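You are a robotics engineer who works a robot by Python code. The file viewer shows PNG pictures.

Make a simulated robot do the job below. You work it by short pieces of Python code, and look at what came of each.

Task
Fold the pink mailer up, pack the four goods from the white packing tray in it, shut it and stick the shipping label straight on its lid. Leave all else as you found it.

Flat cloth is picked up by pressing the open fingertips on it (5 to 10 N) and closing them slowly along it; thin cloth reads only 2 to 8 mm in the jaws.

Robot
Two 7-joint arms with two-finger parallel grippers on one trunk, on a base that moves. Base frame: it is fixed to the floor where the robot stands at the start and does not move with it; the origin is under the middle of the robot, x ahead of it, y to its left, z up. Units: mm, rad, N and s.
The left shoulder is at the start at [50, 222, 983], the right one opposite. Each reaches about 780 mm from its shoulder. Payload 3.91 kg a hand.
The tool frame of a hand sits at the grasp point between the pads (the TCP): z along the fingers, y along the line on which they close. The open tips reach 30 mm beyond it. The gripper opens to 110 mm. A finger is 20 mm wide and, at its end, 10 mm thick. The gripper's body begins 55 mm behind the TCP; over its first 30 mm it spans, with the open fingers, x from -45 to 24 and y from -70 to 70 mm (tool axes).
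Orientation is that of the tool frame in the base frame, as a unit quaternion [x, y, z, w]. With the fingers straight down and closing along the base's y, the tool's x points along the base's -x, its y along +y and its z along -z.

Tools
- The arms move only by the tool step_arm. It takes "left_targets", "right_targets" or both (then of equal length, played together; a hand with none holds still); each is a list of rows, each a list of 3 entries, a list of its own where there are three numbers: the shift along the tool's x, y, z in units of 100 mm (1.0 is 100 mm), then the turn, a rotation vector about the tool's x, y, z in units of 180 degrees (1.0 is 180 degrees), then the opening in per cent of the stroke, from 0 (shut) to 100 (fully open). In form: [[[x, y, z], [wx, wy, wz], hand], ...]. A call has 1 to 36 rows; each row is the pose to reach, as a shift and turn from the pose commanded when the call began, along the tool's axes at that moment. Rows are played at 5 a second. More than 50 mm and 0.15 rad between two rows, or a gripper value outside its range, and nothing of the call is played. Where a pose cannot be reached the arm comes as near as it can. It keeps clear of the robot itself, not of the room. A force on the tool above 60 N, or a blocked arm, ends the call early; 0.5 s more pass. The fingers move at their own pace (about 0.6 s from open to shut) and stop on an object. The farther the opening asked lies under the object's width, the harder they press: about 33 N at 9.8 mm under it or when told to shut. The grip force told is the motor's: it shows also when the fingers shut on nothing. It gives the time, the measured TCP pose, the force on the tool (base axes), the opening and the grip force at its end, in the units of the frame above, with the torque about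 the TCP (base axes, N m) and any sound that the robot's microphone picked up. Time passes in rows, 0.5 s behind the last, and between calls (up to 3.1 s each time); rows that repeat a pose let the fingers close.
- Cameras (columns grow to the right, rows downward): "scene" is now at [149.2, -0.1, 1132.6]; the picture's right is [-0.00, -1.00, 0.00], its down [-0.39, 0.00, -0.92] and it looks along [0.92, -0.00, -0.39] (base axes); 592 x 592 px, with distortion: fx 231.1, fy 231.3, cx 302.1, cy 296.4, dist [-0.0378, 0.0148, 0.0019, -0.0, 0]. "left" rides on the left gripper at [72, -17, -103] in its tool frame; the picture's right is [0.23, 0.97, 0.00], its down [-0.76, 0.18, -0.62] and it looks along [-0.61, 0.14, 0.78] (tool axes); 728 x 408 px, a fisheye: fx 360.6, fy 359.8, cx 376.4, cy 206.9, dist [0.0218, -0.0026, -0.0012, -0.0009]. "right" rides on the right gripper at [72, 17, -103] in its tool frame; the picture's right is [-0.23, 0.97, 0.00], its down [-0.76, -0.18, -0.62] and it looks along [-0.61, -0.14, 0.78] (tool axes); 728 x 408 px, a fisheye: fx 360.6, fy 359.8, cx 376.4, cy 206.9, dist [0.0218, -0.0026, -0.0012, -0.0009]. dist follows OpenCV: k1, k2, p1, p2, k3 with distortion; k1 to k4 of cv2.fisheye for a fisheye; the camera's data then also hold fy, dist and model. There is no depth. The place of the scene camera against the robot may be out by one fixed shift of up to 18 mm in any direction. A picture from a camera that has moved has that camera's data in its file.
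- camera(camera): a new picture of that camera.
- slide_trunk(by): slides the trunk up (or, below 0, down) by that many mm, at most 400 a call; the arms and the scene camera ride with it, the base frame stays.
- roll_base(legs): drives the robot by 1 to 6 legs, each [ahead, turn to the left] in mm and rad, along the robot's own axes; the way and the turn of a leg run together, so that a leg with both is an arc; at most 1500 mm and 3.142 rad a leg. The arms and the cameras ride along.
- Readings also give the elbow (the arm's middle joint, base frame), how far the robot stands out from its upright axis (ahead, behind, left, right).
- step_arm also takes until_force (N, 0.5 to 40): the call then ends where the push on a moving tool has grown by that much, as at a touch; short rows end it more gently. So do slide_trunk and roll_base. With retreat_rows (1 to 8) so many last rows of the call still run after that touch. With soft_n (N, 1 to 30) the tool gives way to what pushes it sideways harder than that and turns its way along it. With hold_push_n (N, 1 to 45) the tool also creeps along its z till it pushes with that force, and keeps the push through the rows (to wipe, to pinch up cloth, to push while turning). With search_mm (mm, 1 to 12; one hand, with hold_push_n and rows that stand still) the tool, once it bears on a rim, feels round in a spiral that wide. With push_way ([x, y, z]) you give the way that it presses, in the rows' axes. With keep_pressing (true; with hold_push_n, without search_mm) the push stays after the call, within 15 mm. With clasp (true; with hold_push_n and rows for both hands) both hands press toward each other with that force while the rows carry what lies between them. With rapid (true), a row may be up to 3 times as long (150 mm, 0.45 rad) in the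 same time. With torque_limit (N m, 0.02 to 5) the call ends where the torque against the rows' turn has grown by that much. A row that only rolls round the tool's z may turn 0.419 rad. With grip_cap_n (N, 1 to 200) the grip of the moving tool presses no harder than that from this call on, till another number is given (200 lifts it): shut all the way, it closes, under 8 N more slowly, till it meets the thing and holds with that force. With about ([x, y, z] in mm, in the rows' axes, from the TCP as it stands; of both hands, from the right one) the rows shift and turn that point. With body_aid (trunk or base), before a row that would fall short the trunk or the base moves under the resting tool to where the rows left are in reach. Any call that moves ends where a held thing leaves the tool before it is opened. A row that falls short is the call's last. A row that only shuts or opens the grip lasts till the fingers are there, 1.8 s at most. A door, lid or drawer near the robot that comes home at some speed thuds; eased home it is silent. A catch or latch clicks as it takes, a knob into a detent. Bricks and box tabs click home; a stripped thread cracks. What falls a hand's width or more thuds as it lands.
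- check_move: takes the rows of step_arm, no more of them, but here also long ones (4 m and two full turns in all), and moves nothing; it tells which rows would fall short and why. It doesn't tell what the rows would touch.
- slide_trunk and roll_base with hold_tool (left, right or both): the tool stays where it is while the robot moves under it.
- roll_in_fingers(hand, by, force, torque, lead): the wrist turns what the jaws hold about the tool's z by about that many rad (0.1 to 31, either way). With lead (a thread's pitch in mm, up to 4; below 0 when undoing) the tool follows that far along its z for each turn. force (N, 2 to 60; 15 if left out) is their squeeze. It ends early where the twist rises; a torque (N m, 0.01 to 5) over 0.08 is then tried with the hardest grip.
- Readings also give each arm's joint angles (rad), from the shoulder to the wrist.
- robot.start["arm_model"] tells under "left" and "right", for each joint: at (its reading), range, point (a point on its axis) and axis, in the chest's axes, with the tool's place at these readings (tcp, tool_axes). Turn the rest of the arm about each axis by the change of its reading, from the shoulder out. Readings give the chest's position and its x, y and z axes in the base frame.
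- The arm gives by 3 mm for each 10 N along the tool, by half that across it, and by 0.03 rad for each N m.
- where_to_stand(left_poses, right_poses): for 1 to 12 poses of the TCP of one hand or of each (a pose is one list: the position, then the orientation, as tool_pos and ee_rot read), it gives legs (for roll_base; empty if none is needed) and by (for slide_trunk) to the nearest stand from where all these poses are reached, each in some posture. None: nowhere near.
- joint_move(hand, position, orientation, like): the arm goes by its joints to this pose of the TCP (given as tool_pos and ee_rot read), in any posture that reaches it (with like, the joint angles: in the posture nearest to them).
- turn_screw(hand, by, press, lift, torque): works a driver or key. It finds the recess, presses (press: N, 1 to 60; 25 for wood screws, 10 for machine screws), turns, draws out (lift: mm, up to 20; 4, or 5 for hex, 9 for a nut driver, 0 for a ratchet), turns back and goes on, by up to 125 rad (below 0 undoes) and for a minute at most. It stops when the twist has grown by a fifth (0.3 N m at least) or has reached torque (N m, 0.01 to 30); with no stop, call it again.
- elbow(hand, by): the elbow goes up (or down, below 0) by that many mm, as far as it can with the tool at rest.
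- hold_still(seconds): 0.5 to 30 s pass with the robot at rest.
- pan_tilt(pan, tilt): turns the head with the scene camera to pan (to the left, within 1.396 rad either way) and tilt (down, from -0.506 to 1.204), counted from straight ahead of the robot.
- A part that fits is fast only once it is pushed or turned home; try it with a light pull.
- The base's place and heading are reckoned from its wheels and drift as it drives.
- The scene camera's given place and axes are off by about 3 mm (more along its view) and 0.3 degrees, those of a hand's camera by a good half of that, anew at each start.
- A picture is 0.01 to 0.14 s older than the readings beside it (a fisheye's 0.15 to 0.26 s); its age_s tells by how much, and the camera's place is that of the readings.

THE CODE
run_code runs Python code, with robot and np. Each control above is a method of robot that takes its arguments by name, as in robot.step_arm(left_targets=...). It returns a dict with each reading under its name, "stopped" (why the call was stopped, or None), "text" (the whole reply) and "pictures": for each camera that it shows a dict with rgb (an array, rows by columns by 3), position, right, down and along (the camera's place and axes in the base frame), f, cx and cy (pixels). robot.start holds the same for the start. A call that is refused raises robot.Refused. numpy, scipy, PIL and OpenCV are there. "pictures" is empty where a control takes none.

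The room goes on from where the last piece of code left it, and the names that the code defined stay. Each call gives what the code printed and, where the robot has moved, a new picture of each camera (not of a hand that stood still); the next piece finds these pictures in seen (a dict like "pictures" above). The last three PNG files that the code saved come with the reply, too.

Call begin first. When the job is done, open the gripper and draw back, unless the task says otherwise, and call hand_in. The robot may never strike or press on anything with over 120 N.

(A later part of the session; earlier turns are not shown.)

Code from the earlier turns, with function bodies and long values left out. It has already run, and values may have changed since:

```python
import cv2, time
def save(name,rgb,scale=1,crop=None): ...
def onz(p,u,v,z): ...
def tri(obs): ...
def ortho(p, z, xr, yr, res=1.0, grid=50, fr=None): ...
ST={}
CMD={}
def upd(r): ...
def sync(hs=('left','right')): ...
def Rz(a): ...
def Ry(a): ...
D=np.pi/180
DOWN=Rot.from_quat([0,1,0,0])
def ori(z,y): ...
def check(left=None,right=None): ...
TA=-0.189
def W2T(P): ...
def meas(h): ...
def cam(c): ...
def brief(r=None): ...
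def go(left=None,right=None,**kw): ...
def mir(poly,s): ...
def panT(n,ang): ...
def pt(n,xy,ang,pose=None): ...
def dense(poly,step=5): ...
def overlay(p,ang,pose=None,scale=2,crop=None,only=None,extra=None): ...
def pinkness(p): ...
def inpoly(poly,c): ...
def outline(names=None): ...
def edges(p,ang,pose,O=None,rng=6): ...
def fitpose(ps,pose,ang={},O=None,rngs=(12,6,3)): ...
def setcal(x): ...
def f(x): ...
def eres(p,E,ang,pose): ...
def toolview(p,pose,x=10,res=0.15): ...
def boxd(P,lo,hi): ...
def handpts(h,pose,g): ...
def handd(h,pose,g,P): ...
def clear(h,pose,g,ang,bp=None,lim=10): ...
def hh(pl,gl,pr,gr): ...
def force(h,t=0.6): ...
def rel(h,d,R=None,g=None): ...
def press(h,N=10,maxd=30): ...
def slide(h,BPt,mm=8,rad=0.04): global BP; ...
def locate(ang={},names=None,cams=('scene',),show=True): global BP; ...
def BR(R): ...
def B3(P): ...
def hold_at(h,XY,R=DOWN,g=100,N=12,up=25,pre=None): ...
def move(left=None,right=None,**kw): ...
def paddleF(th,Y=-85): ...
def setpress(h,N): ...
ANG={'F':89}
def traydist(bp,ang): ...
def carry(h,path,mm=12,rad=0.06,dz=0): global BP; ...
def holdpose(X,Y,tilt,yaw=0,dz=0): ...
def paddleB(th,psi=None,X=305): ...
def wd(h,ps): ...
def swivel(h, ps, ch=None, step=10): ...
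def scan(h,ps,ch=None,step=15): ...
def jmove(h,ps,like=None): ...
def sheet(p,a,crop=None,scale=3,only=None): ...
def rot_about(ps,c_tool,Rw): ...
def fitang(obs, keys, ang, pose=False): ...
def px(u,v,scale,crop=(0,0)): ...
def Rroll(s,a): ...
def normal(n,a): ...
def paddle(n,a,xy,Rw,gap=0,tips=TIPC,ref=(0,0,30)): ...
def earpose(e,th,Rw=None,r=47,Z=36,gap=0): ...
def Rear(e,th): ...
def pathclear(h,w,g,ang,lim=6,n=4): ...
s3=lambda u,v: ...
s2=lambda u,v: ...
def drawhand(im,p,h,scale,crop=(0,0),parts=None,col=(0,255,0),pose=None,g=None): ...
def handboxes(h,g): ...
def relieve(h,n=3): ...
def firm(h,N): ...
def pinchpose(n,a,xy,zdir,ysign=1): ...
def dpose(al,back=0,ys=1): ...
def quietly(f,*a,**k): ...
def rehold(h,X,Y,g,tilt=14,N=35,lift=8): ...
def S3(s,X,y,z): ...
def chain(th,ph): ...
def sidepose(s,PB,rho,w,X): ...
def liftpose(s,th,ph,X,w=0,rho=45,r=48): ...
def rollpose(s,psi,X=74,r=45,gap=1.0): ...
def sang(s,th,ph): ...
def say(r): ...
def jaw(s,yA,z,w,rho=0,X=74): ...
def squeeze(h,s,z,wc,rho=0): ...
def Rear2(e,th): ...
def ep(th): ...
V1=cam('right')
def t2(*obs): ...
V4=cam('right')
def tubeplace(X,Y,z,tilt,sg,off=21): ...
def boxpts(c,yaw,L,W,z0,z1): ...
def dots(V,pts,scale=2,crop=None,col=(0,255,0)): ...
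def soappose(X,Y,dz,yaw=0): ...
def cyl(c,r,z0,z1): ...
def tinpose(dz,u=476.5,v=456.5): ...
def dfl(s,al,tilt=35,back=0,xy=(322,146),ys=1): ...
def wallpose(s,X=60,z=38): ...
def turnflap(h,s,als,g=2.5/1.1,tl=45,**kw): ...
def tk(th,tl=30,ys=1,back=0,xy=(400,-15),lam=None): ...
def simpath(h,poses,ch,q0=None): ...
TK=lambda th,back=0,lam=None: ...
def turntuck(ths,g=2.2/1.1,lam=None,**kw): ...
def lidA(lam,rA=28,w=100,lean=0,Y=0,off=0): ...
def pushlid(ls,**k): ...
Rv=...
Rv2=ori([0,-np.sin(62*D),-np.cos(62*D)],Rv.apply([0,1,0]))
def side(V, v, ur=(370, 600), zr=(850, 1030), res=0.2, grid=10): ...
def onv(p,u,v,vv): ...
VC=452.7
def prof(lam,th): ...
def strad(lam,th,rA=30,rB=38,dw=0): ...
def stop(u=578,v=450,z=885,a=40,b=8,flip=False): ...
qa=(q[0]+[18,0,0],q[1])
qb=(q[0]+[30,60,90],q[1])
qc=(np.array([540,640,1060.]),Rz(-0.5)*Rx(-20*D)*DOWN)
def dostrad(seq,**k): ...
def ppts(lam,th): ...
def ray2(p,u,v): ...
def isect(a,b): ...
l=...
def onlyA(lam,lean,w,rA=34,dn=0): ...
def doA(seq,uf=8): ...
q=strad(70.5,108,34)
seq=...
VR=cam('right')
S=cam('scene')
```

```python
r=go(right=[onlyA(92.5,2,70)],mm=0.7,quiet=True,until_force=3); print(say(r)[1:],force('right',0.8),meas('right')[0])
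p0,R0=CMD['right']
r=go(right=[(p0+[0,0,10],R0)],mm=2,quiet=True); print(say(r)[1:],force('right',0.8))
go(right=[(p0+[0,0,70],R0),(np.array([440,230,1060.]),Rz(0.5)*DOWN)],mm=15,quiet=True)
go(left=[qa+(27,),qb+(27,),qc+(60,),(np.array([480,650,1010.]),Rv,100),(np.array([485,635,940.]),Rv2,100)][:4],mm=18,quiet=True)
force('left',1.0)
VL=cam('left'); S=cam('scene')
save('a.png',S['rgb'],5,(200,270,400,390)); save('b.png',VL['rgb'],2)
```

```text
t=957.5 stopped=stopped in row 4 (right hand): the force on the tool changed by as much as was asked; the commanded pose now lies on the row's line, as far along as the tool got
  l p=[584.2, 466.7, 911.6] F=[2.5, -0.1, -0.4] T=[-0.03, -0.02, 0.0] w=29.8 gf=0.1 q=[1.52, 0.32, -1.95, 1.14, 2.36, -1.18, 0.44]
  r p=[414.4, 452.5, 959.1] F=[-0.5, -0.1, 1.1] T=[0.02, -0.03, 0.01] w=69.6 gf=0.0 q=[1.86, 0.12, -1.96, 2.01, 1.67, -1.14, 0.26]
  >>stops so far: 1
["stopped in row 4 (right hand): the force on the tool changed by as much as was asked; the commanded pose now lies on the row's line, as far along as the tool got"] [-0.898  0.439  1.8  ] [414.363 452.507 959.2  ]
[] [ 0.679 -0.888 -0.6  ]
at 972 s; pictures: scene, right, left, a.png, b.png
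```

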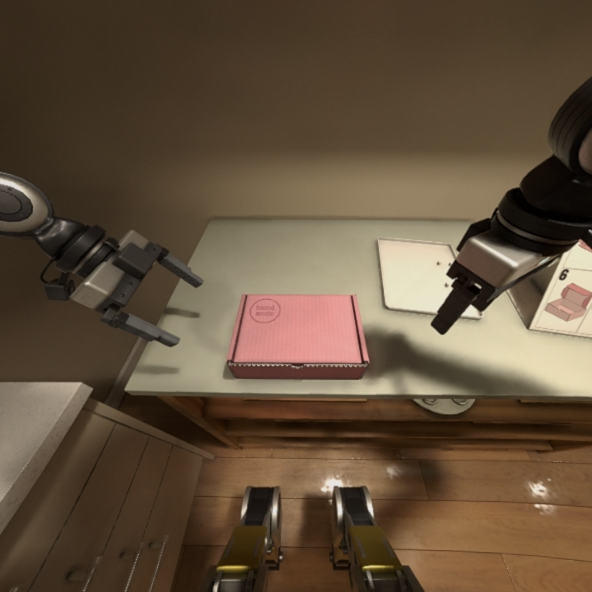

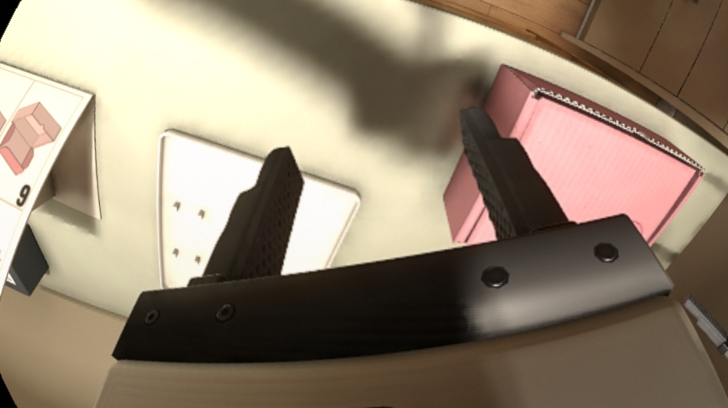

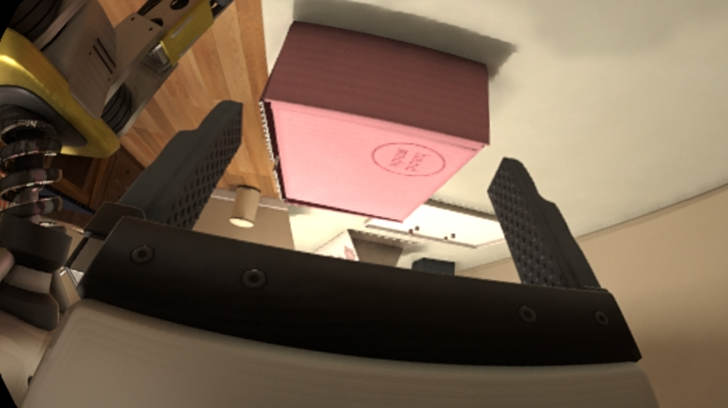

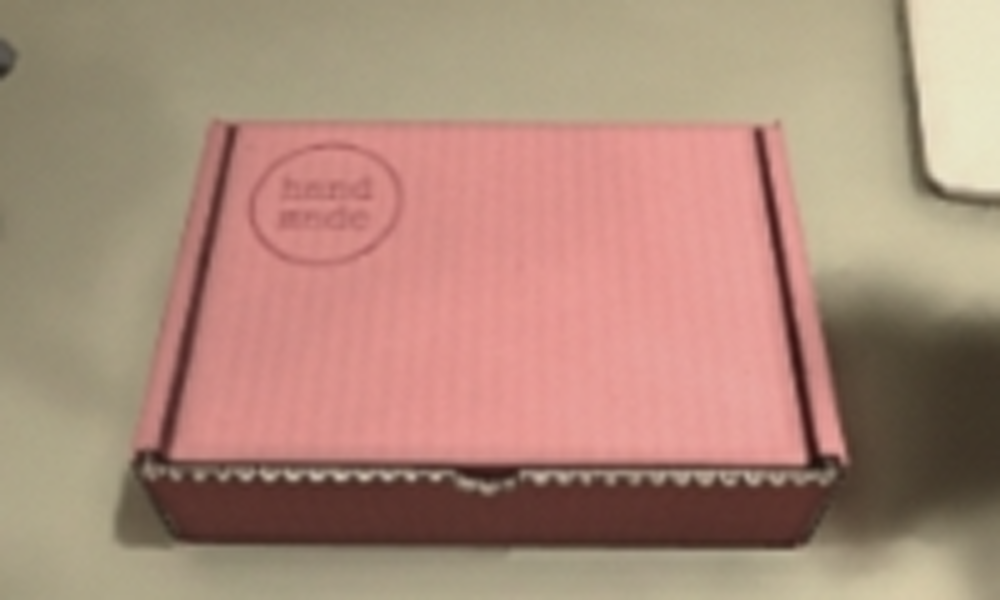

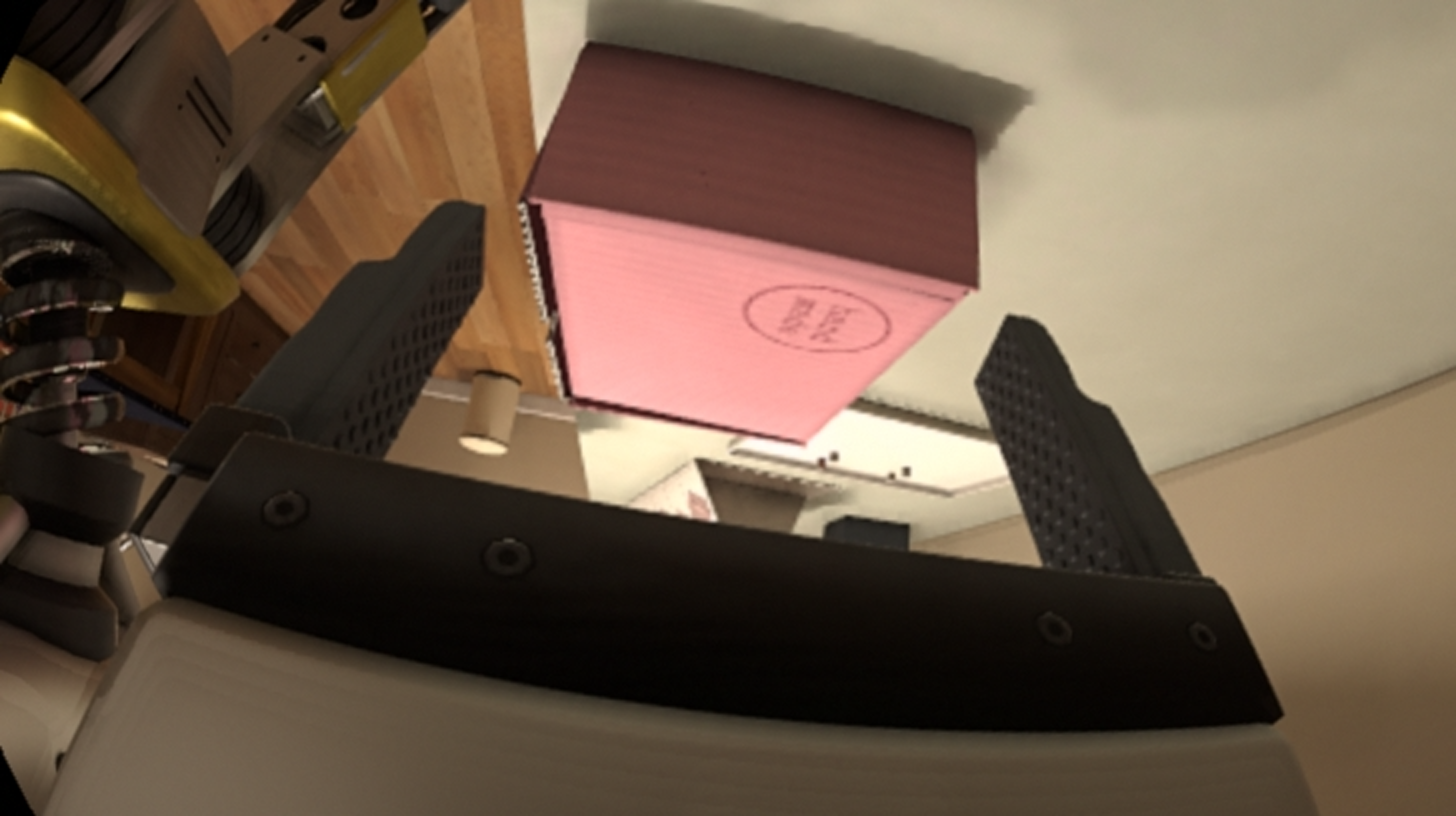

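```python
ANG.update(B=93,lid=88,tuck=88,F=85); BP=np.array([419.5,452.5,0.006])
S_closed=S
go(left=[(np.array([420,680,1060.]),Ry(-10*D)*DOWN,30)],mm=20,quiet=True)
def lookR(P,az,el,camdown=True):
    d=np.array([np.cos(el*D)*np.cos(az*D),np.cos(el*D)*np.sin(az*D),-np.sin(el*D)]); y=np.array([-np.sin(az*D),np.cos(az*D),0])
    return np.array(P,float),ori(d,y)
q=lookR((740,10,1040),-65,50); print(q[1].as_matrix().round(2),wd('right',q))
sw=[o for o in swivel('right',q,step=10) if o[0][5]<0]; sw.sort(key=lambda o:-o[1]); print([(o[0].round(2),round(o[1],2),o[2].round()) for o in sw[:3]])
print(check(right=[(np.array([600,130,1060.]),Ry(-15*D)*DOWN),q]))
```

```text
[[-0.32  0.91  0.27]
 [ 0.69  0.42 -0.58]
 [-0.64  0.   -0.77]] (array([ 688.,  121., 1186.]), 528)
[(array([ 1.73,  0.67, -1.92,  1.04,  1.1 , -1.4 ,  1.61]), np.float64(0.61), array([ 414.,   40., 1225.])), (array([ 1.62,  0.69, -1.7 ,  1.04,  0.95, -1.48,  1.56]), np.float64(0.53), array([ 413.,   36., 1203.])), (array([ 1.51,  0.69, -1.48,  1.04,  0.81, -1.54,  1.5 ]), np.float64(0.46), array([ 412.,   36., 1180.]))]
True
at 976 s; pictures: scene, left
```

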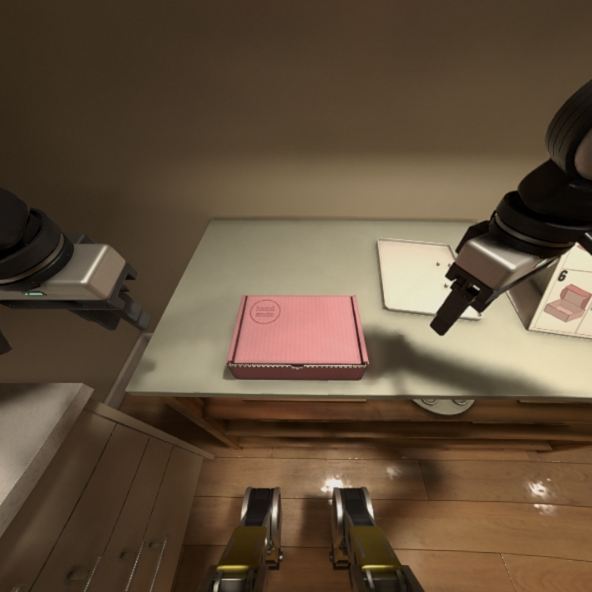

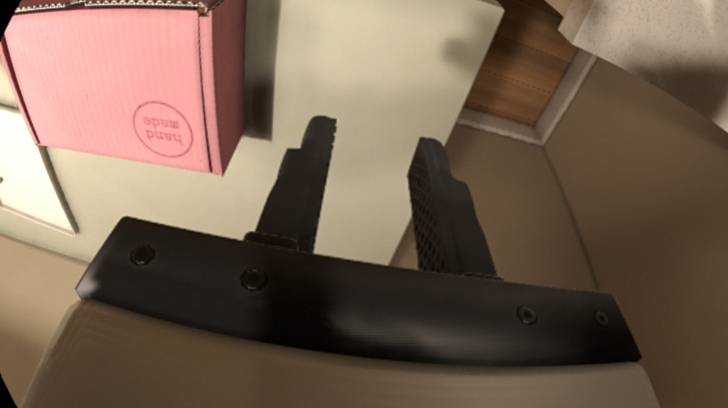

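```python
go(right=[(np.array([600,130,1060.]),Ry(-15*D)*DOWN,100),q+(100,)],mm=20,quiet=True); force('right',0.6); W1=cam('right')
q2=lookR((780,0,985),-70,42); print(wd('right',q2))
go(right=[q2+(100,)],mm=15,quiet=True); force('right',0.6); W2=cam('right')
save('a.png',W1['rgb'][::-1,::-1],2); save('b.png',W2['rgb'][::-1,::-1],2); print(W1['position'],W2['position'])
```

```text
(array([ 732.,  133., 1112.]), 575)
  ! right off cmd by [-0.9 -0.8  2.9] mm 0.004 rad
[ 703.943  123.339 1073.   ] [ 752.949  119.563 1001.955]
at 984 s; pictures: scene, right, a.png, b.png
```

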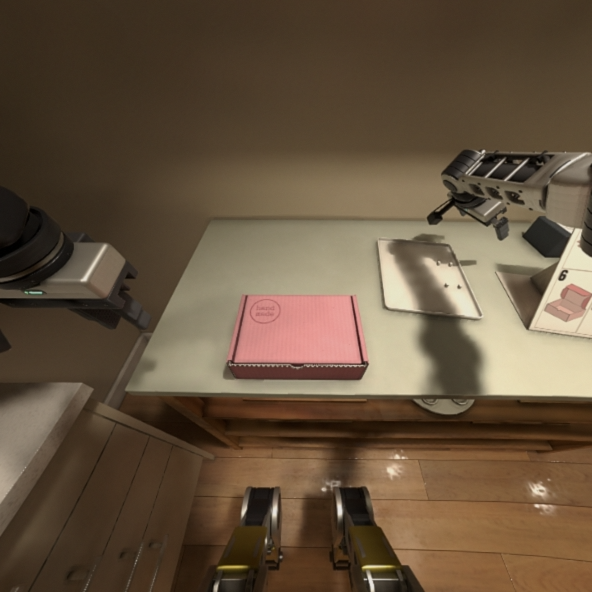

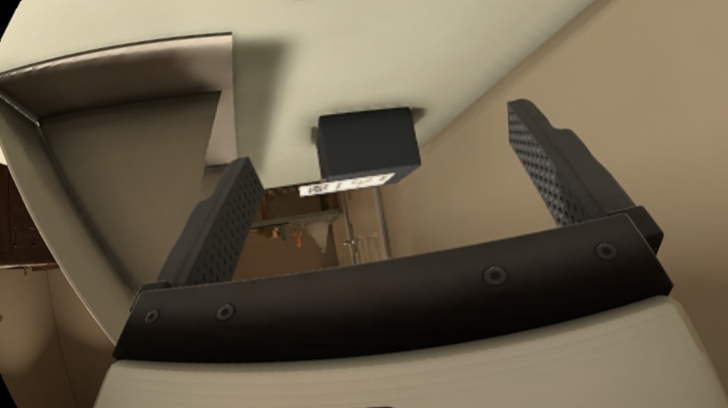

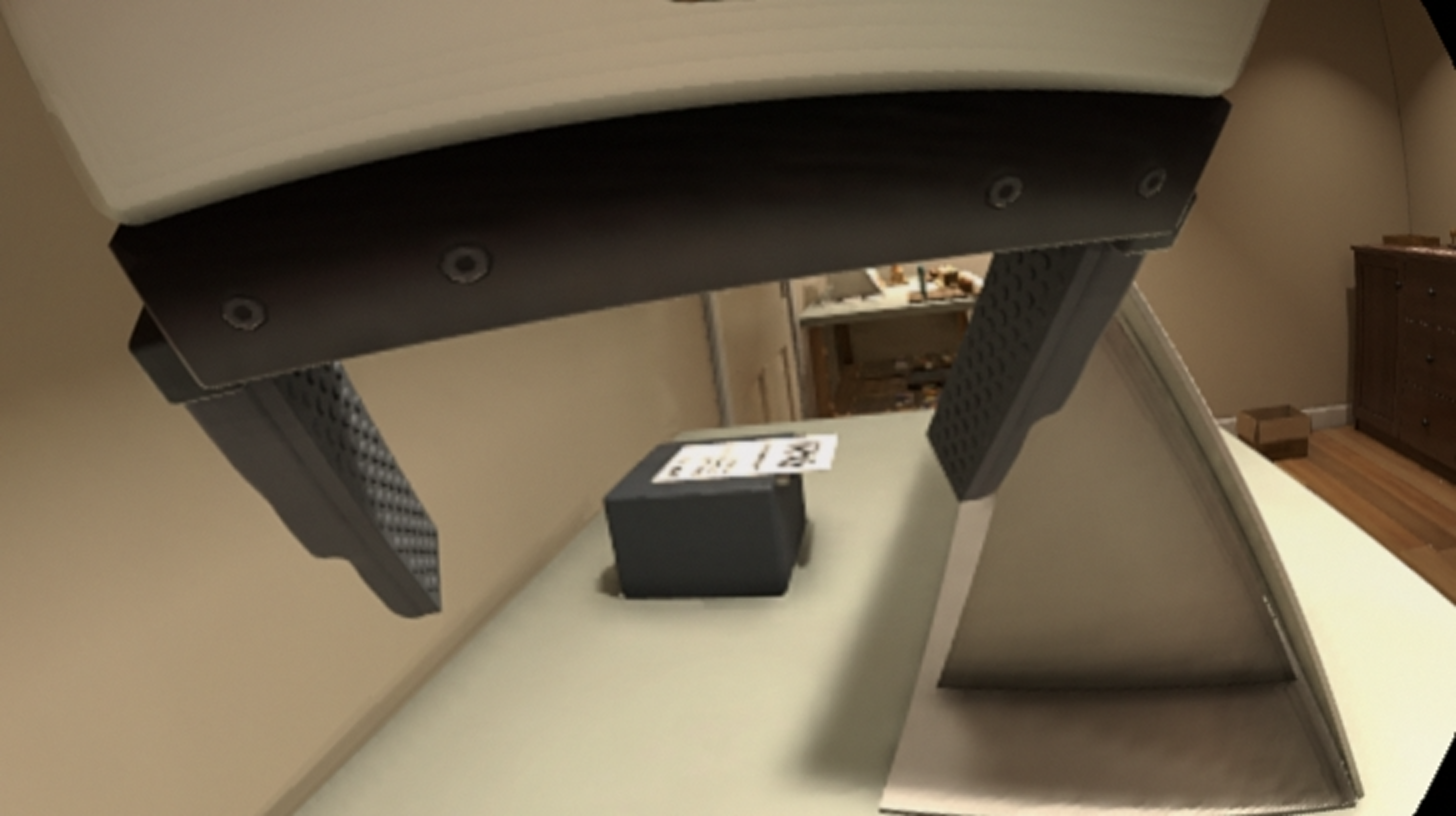

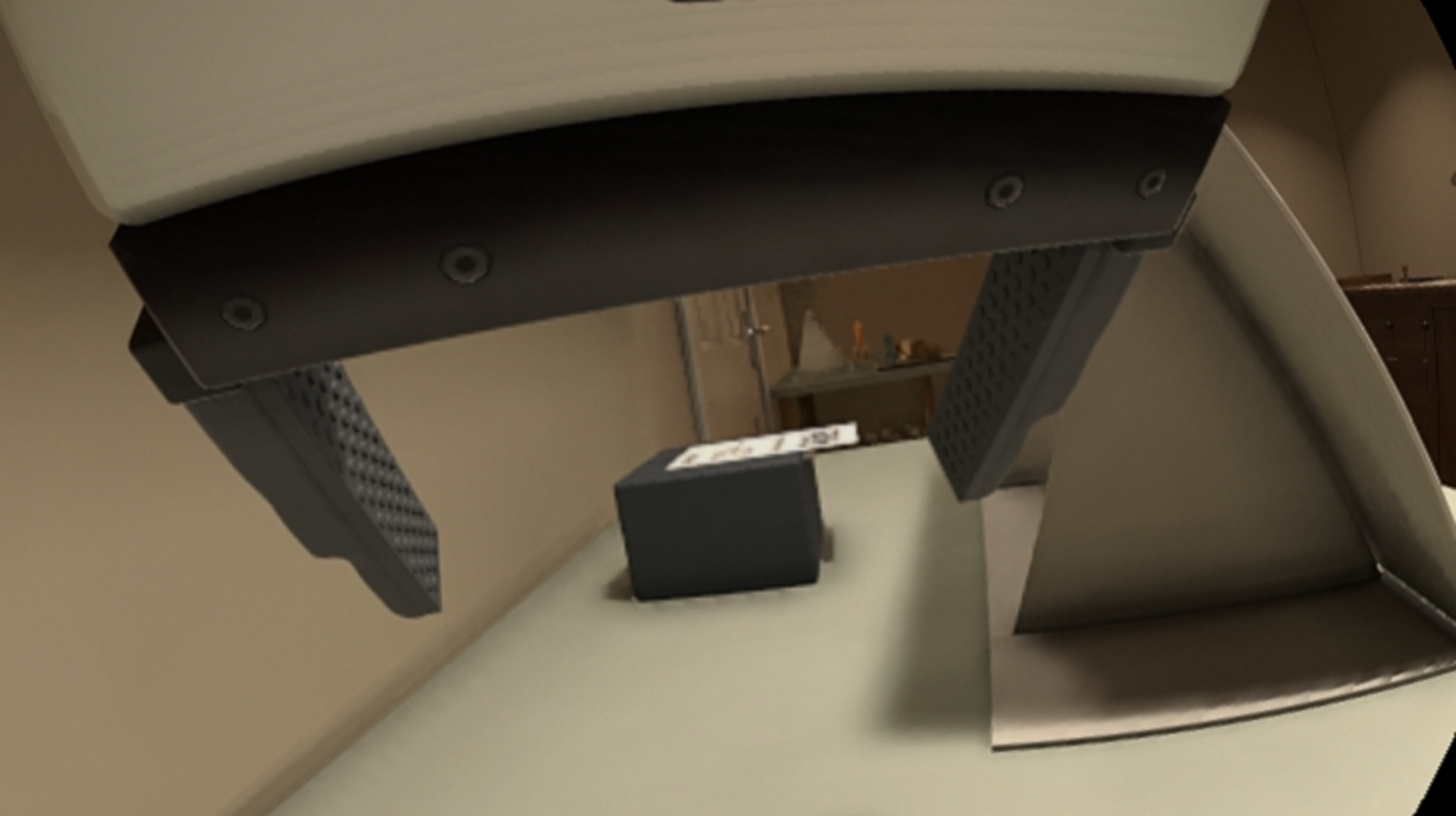

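```python
def fl(u,v): return (1455-u-0.5)/2,(815-v-0.5)/2
def tf(a,b,extra=()):
    X,e=tri([(W1,)+fl(*a),(W2,)+fl(*b)]+list(extra)); return X.round(1),e
for nm,a,b in (('disp bottom back',(625,596),(638,599)),('disp bottom front',(785,596),(816,584)),('foot rear',(881,810),(992,749)),('brace rear',(939,686),(1015,633)),('brace front',(1295,680),(1378,568))):
    print(nm,onz(W1,*fl(*a),859).round(),onz(W2,*fl(*b),859).round(),tf(a,b))
print('disp top back',tf((605,499),(616,488)),'top front',tf((772,489),(803,460)))
print('label near back',tf((653,483),(668,469),[(V1,109.8,308.8)]))
print('label near front',tf((832,469),(858,444),[(V1,45.2,267.2),(V4,75,318)]))
print('label far front',tf((837,434),(856,424),[(V1,21.5,272.5),(V4,50,324)]))
print('label far back',tf((687,446),(692,446)))
save('a.png',np.vstack([cv2.resize(W1['rgb'][::-1,::-1][190:310,280:450],None,fx=7,fy=7,interpolation=cv2.INTER_CUBIC),cv2.resize(W2['rgb'][::-1,::-1][190:310,280:450],None,fx=7,fy=7,interpolation=cv2.INTER_CUBIC)]))
save('b.png',np.hstack([ortho(W1,859,(480,1000),(-560,0),0.8,grid=50),ortho(W1,938,(480,1000),(-560,0),0.8,grid=50)]))
```

```text
disp bottom back [ 894. -272.  859.] [ 894. -274.  859.] (array([ 891.2, -265.7,  862.2]), [0.1, 0.1])
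disp bottom front [ 786. -269.  859.] [ 786. -269.  859.] (array([ 786.3, -268.9,  859. ]), [0.2, 0.2])
foot rear [720. -86. 859.] [720. -86. 859.] (array([720.1, -86.7, 858.4]), [0.3, 0.4])
brace rear [ 695. -169.  859.] [ 695. -171.  859.] (array([ 695.6, -165.3,  861.7]), [0.1, 0.2])
brace front [ 523. -139.  859.] [ 515. -148.  859.] (array([ 530.9, -128.8,  868.5]), [1.2, 1.3])
disp top back (array([ 892. , -268.2,  930.2]), [0.2, 0.2]) top front (array([ 783.2, -259.8,  933.5]), [0.5, 0.6])
label near back (array([ 865.9, -290.8,  933. ]), [1.4, 0.5, 0.9])
label near front (array([ 752.7, -287.2,  933.4]), [1.3, 0.7, 2.2, 4.2])
label far front (array([ 753.1, -361.5,  934. ]), [0.4, 1.1, 2.0, 3.1])
label far back (array([ 864.2, -361.6,  934.7]), [0.5, 0.6])
at 984 s; pictures: a.png, b.png
```

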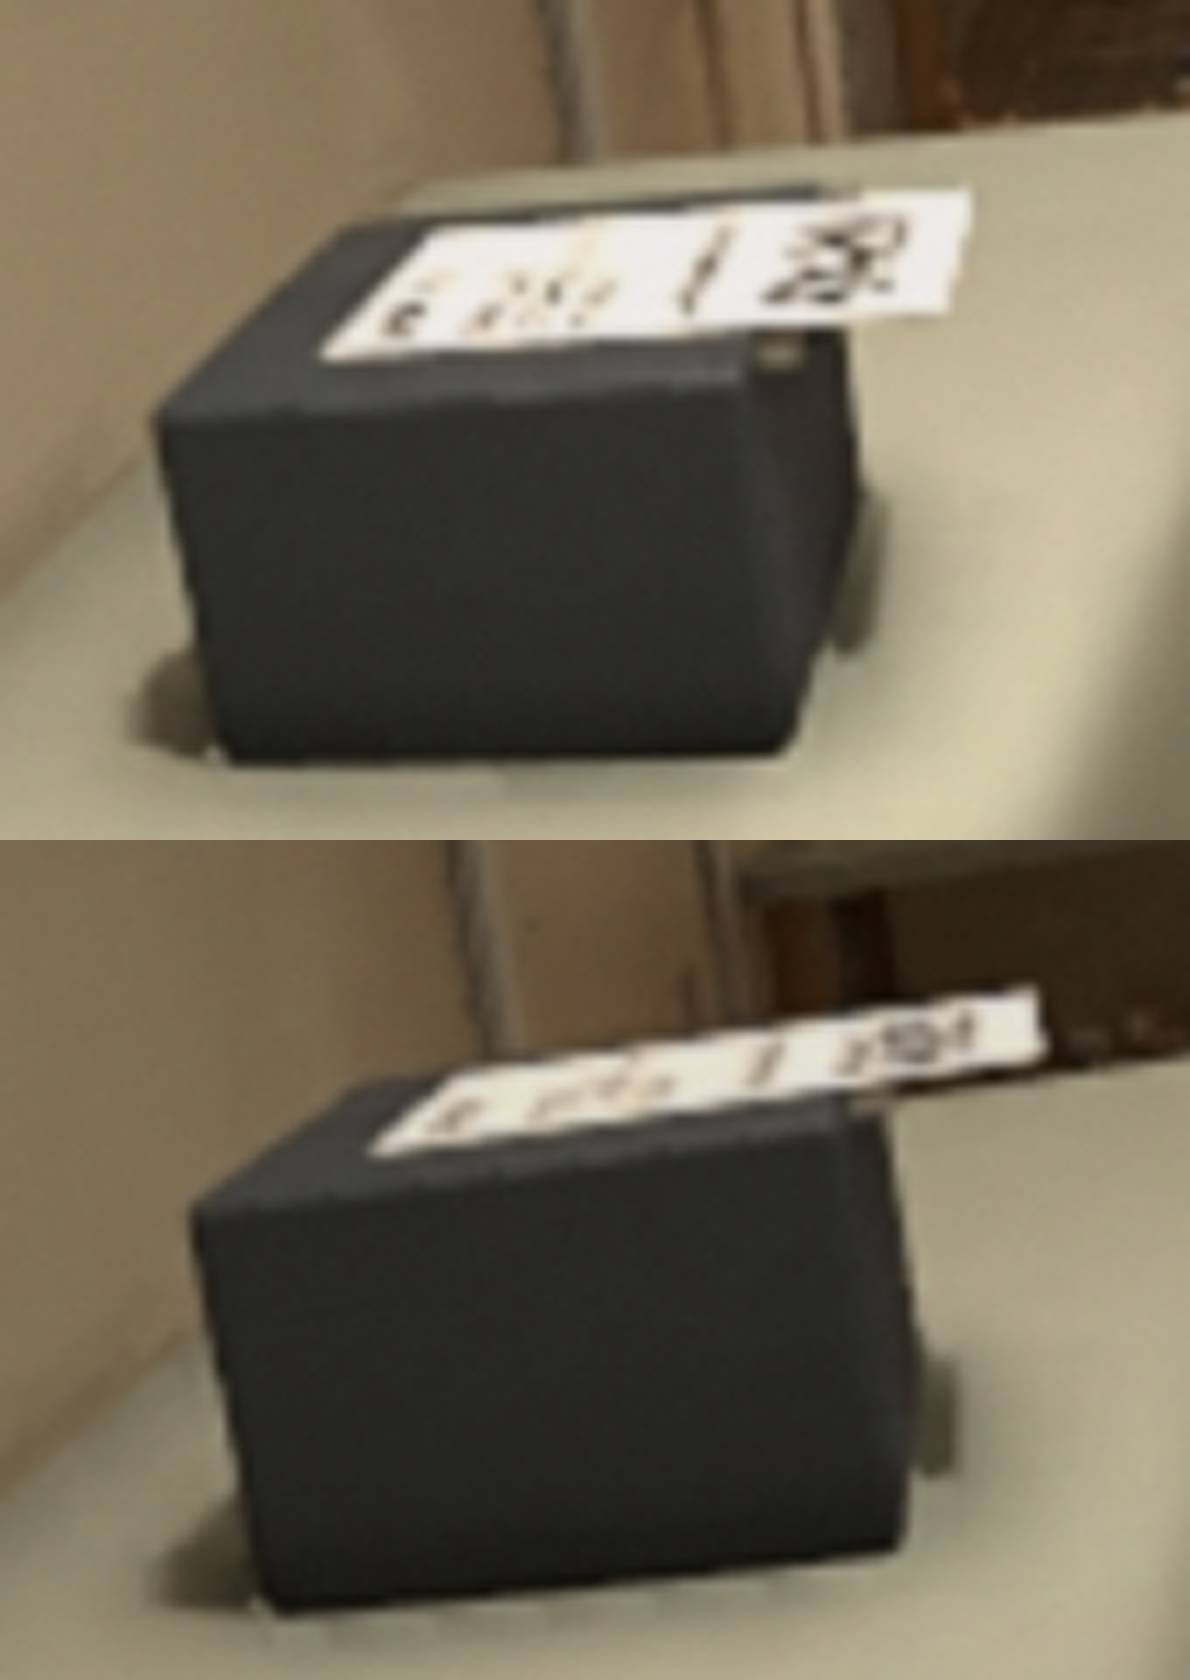

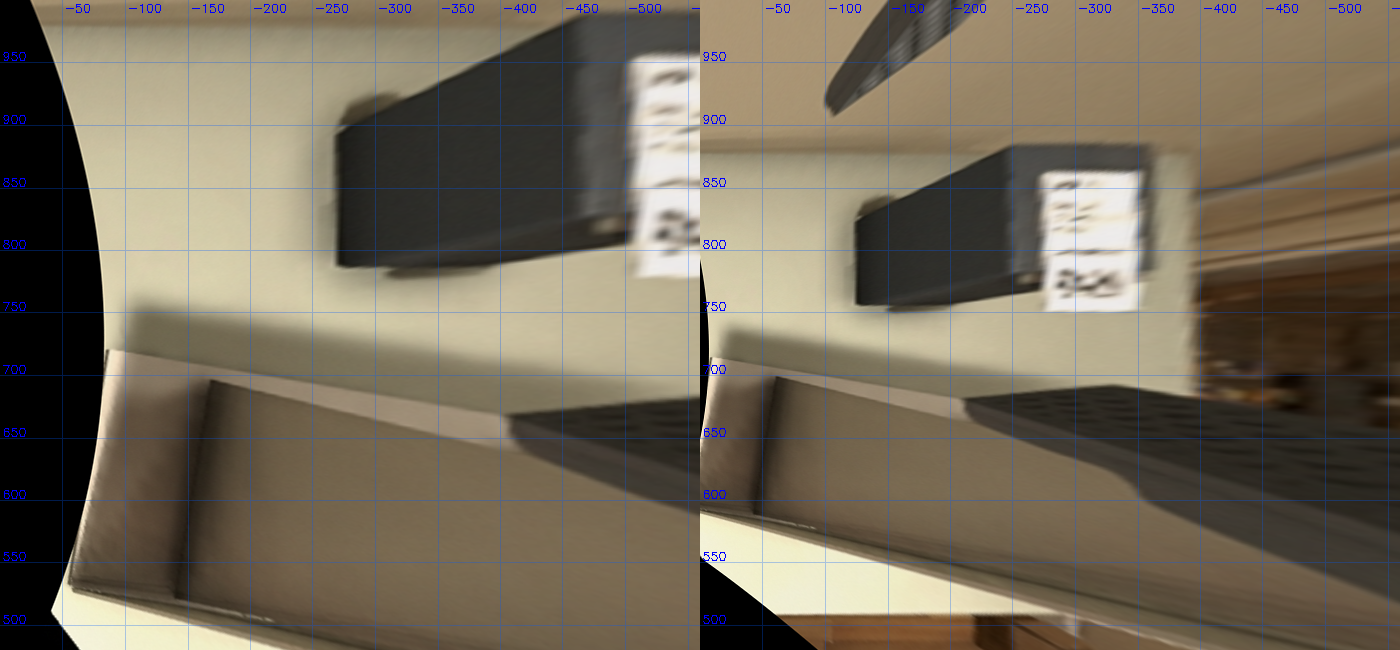

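```python
go(right=[(np.array([720,60,1050.]),q[1],30),(np.array([600,150,1080.]),Ry(-15*D)*DOWN),(np.array([450,190,1080.]),Ry(-10*D)*DOWN)],mm=25,quiet=True)
r=upd(robot.roll_base(legs=[[-170,0]])); sync(['left','right']); brief(r)
print([l for l in ST['text'].split('\n') if l.startswith(('stands','chest pos','robot x','trunk')) or 'elbow' in l])
upd(robot.pan_tilt(pan=-1.2,tilt=0.8)); S=cam('scene'); save('a.png',S['rgb'],2)
```

```text
t=990.8 stopped=None
  l p=[249.4, 676.6, 1060.4] F=[0.1, -0.3, -0.6] T=[-0.01, -0.02, -0.01] w=32.8 gf=0.0 q=[2.03, 1.28, -1.79, 2.46, 1.66, -1.54, 1.15]
  r p=[280.5, 186.1, 1081.9] F=[-0.3, -0.8, 0.5] T=[0.05, 0.01, -0.01] w=33.1 gf=0.1 q=[2.18, 1.2, -1.9, 2.35, 1.73, -1.52, 1.14]
  >>stops so far: 1
['left_elbow: [254.4, 894.8, 1232.2]', 'right_elbow: [93.6, -86.2, 1255.0]', 'trunk travel left (down, up): [-431.0, 52.0]', 'robot x, y, heading: [26.9, 422.2, -0.169]', 'stands out: [366.0, 293.0, 563.0, 556.0]', 'chest position: [25.2, 427.5, 1187.7]']
at 993 s; pictures: scene, right, left, a.png
```

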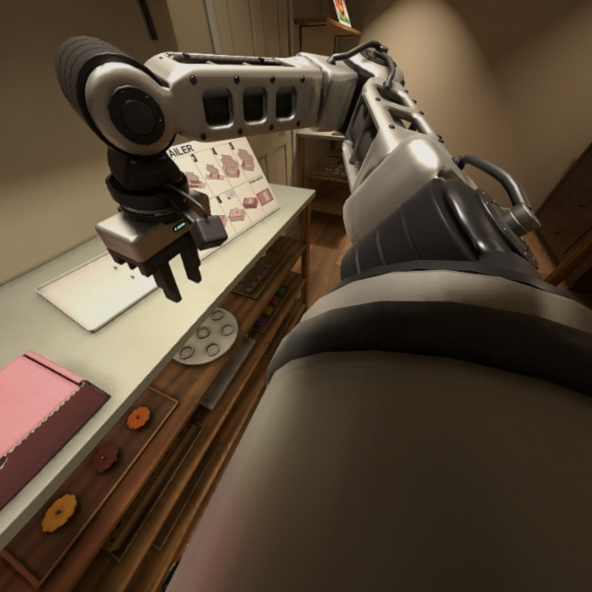

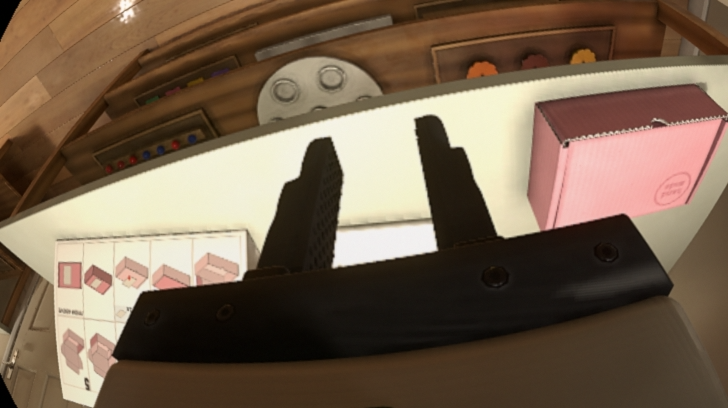

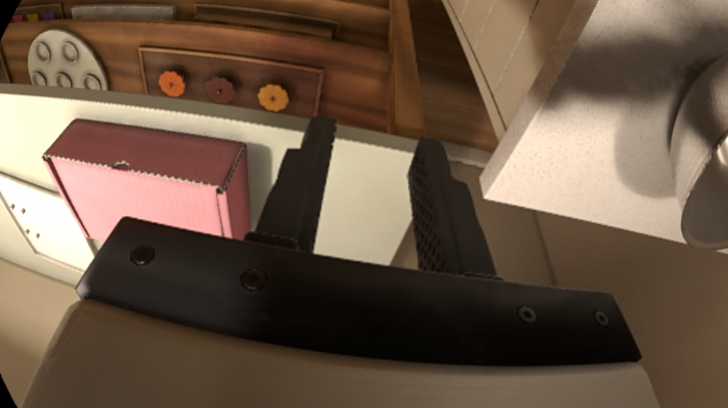

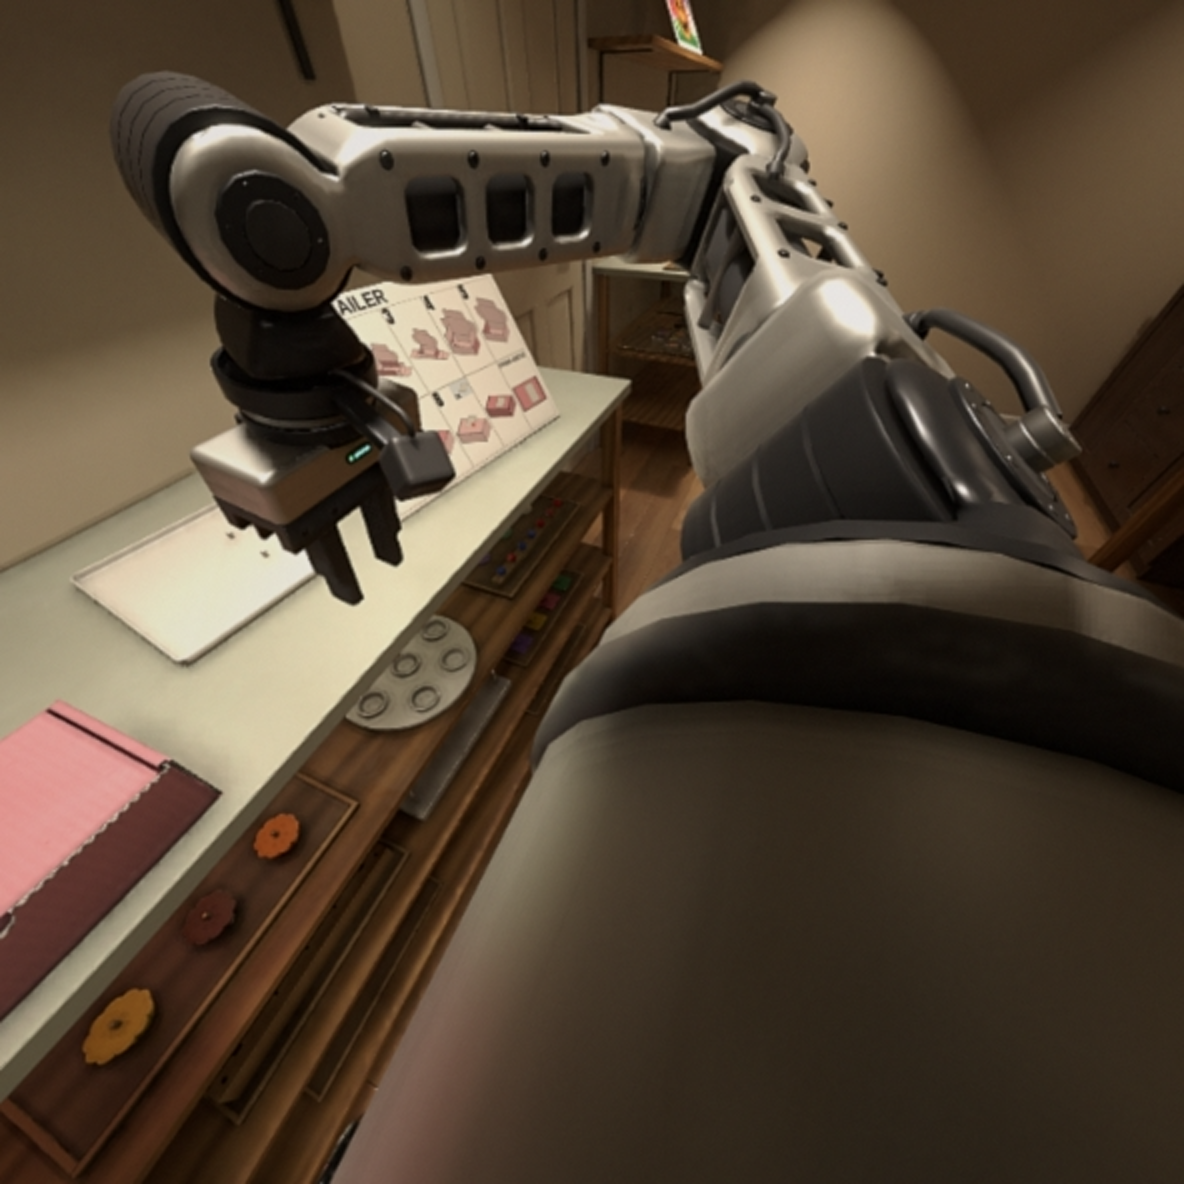

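```python
def rob():
    x,y,h=ST['robot x, y, heading']; return np.r_[W2T([x,y,0])[:2],h-TA]
print(rob())
upd(robot.pan_tilt(pan=0,tilt=0.75))
r=upd(robot.roll_base(legs=[[0,float(-np.pi/2-rob()[2])]])); sync(['left','right']); brief(r); print(rob())
S=cam('scene'); save('a.png',S['rgb'],2); save('b.png',ortho(S,0,(-1000,500),(-1500,500),2,grid=200))
```

```text
[-53.41 419.74   0.02]
t=998.7 stopped=None
  l p=[197.3, 119.5, 1058.5] F=[-0.0, 0.6, -0.4] T=[0.0, -0.01, 0.01] w=32.8 gf=0.1 q=[2.03, 1.28, -1.79, 2.46, 1.66, -1.54, 1.15]
  r p=[-291.8, 86.6, 1079.2] F=[0.4, -0.8, 0.0] T=[0.01, -0.03, -0.01] w=33.1 gf=0.0 q=[2.18, 1.2, -1.9, 2.35, 1.73, -1.52, 1.14]
  >>stops so far: 1
[-55.886 421.506  -1.547]
at 999 s; pictures: scene, right, left, a.png, b.png
```

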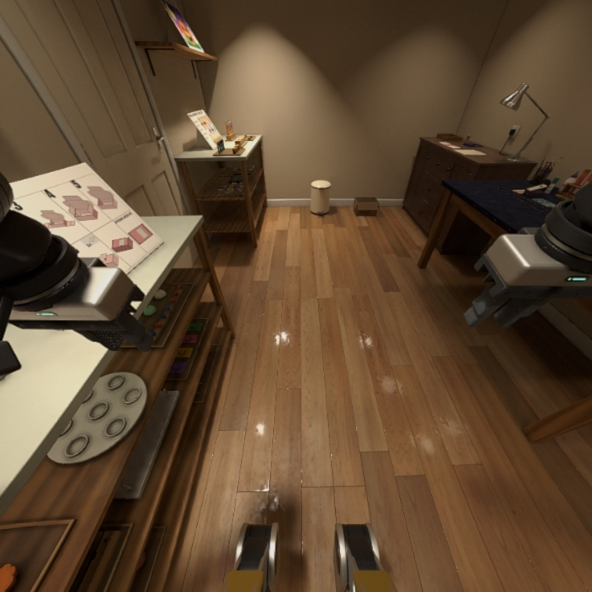

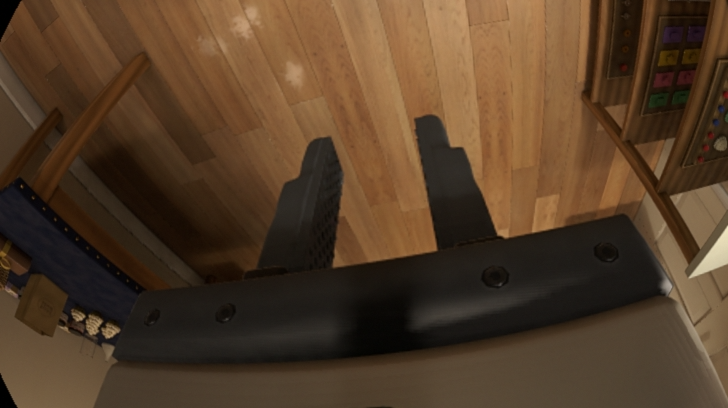

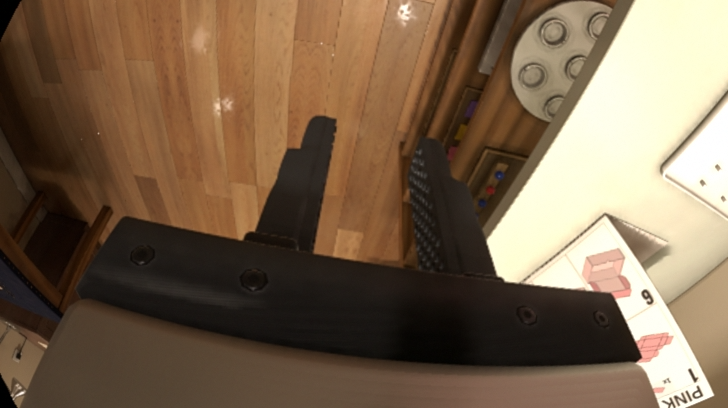

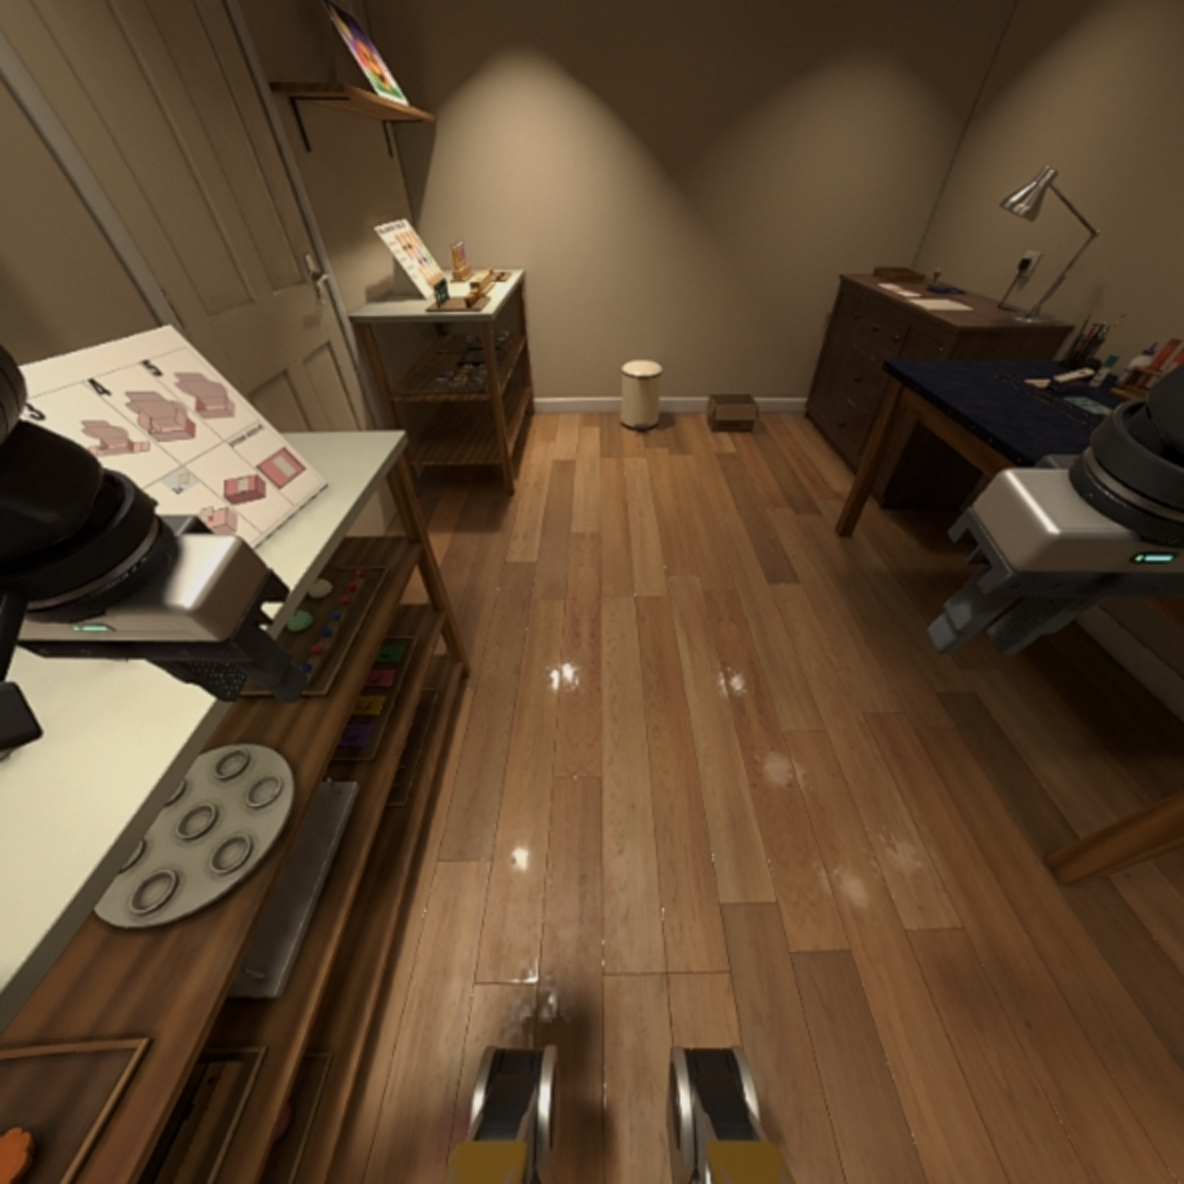

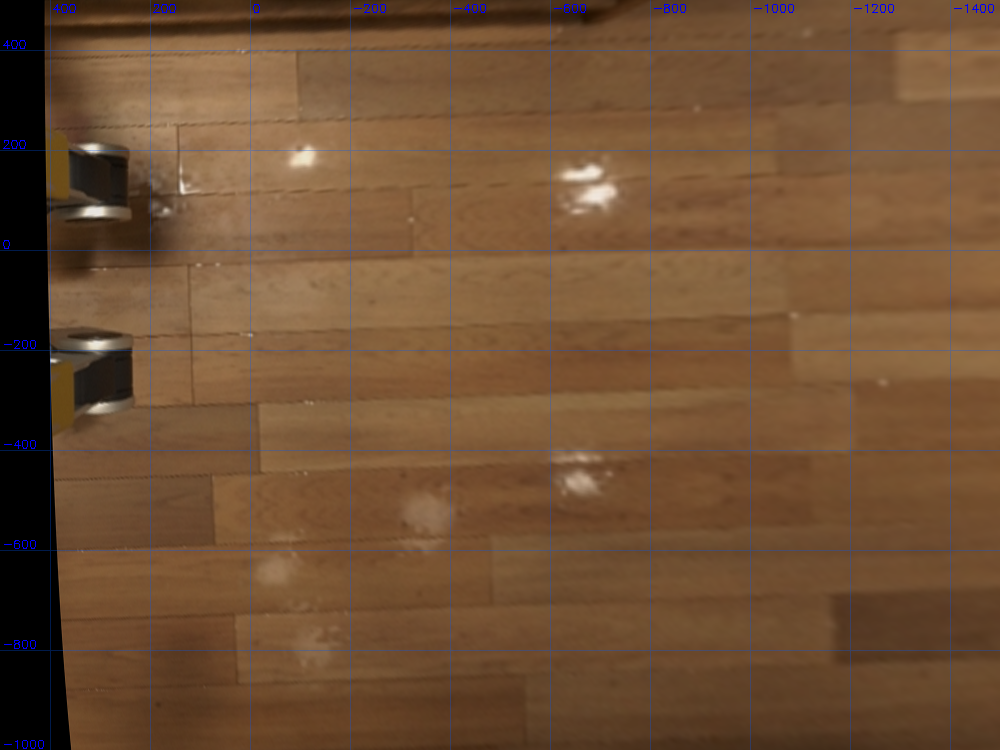

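```python
r=upd(robot.roll_base(legs=[[920,0]])); print(say(r),rob())
r=upd(robot.roll_base(legs=[[0,np.pi/2+0.42]])); sync(['left','right']); print(say(r),rob())
upd(robot.pan_tilt(pan=-0.3,tilt=0.6))
S=cam('scene'); save('a.png',S['rgb'],2); save('b.png',ortho(S,859,(300,1050),(-850,300),1,grid=100))
```

```text
['stops so far: 1'] [ -34.22  -501.866   -1.553]
['stops so far: 1'] [ -31.644 -500.966    0.4  ]
at 1010 s; pictures: scene, right, left, a.png, b.png
```

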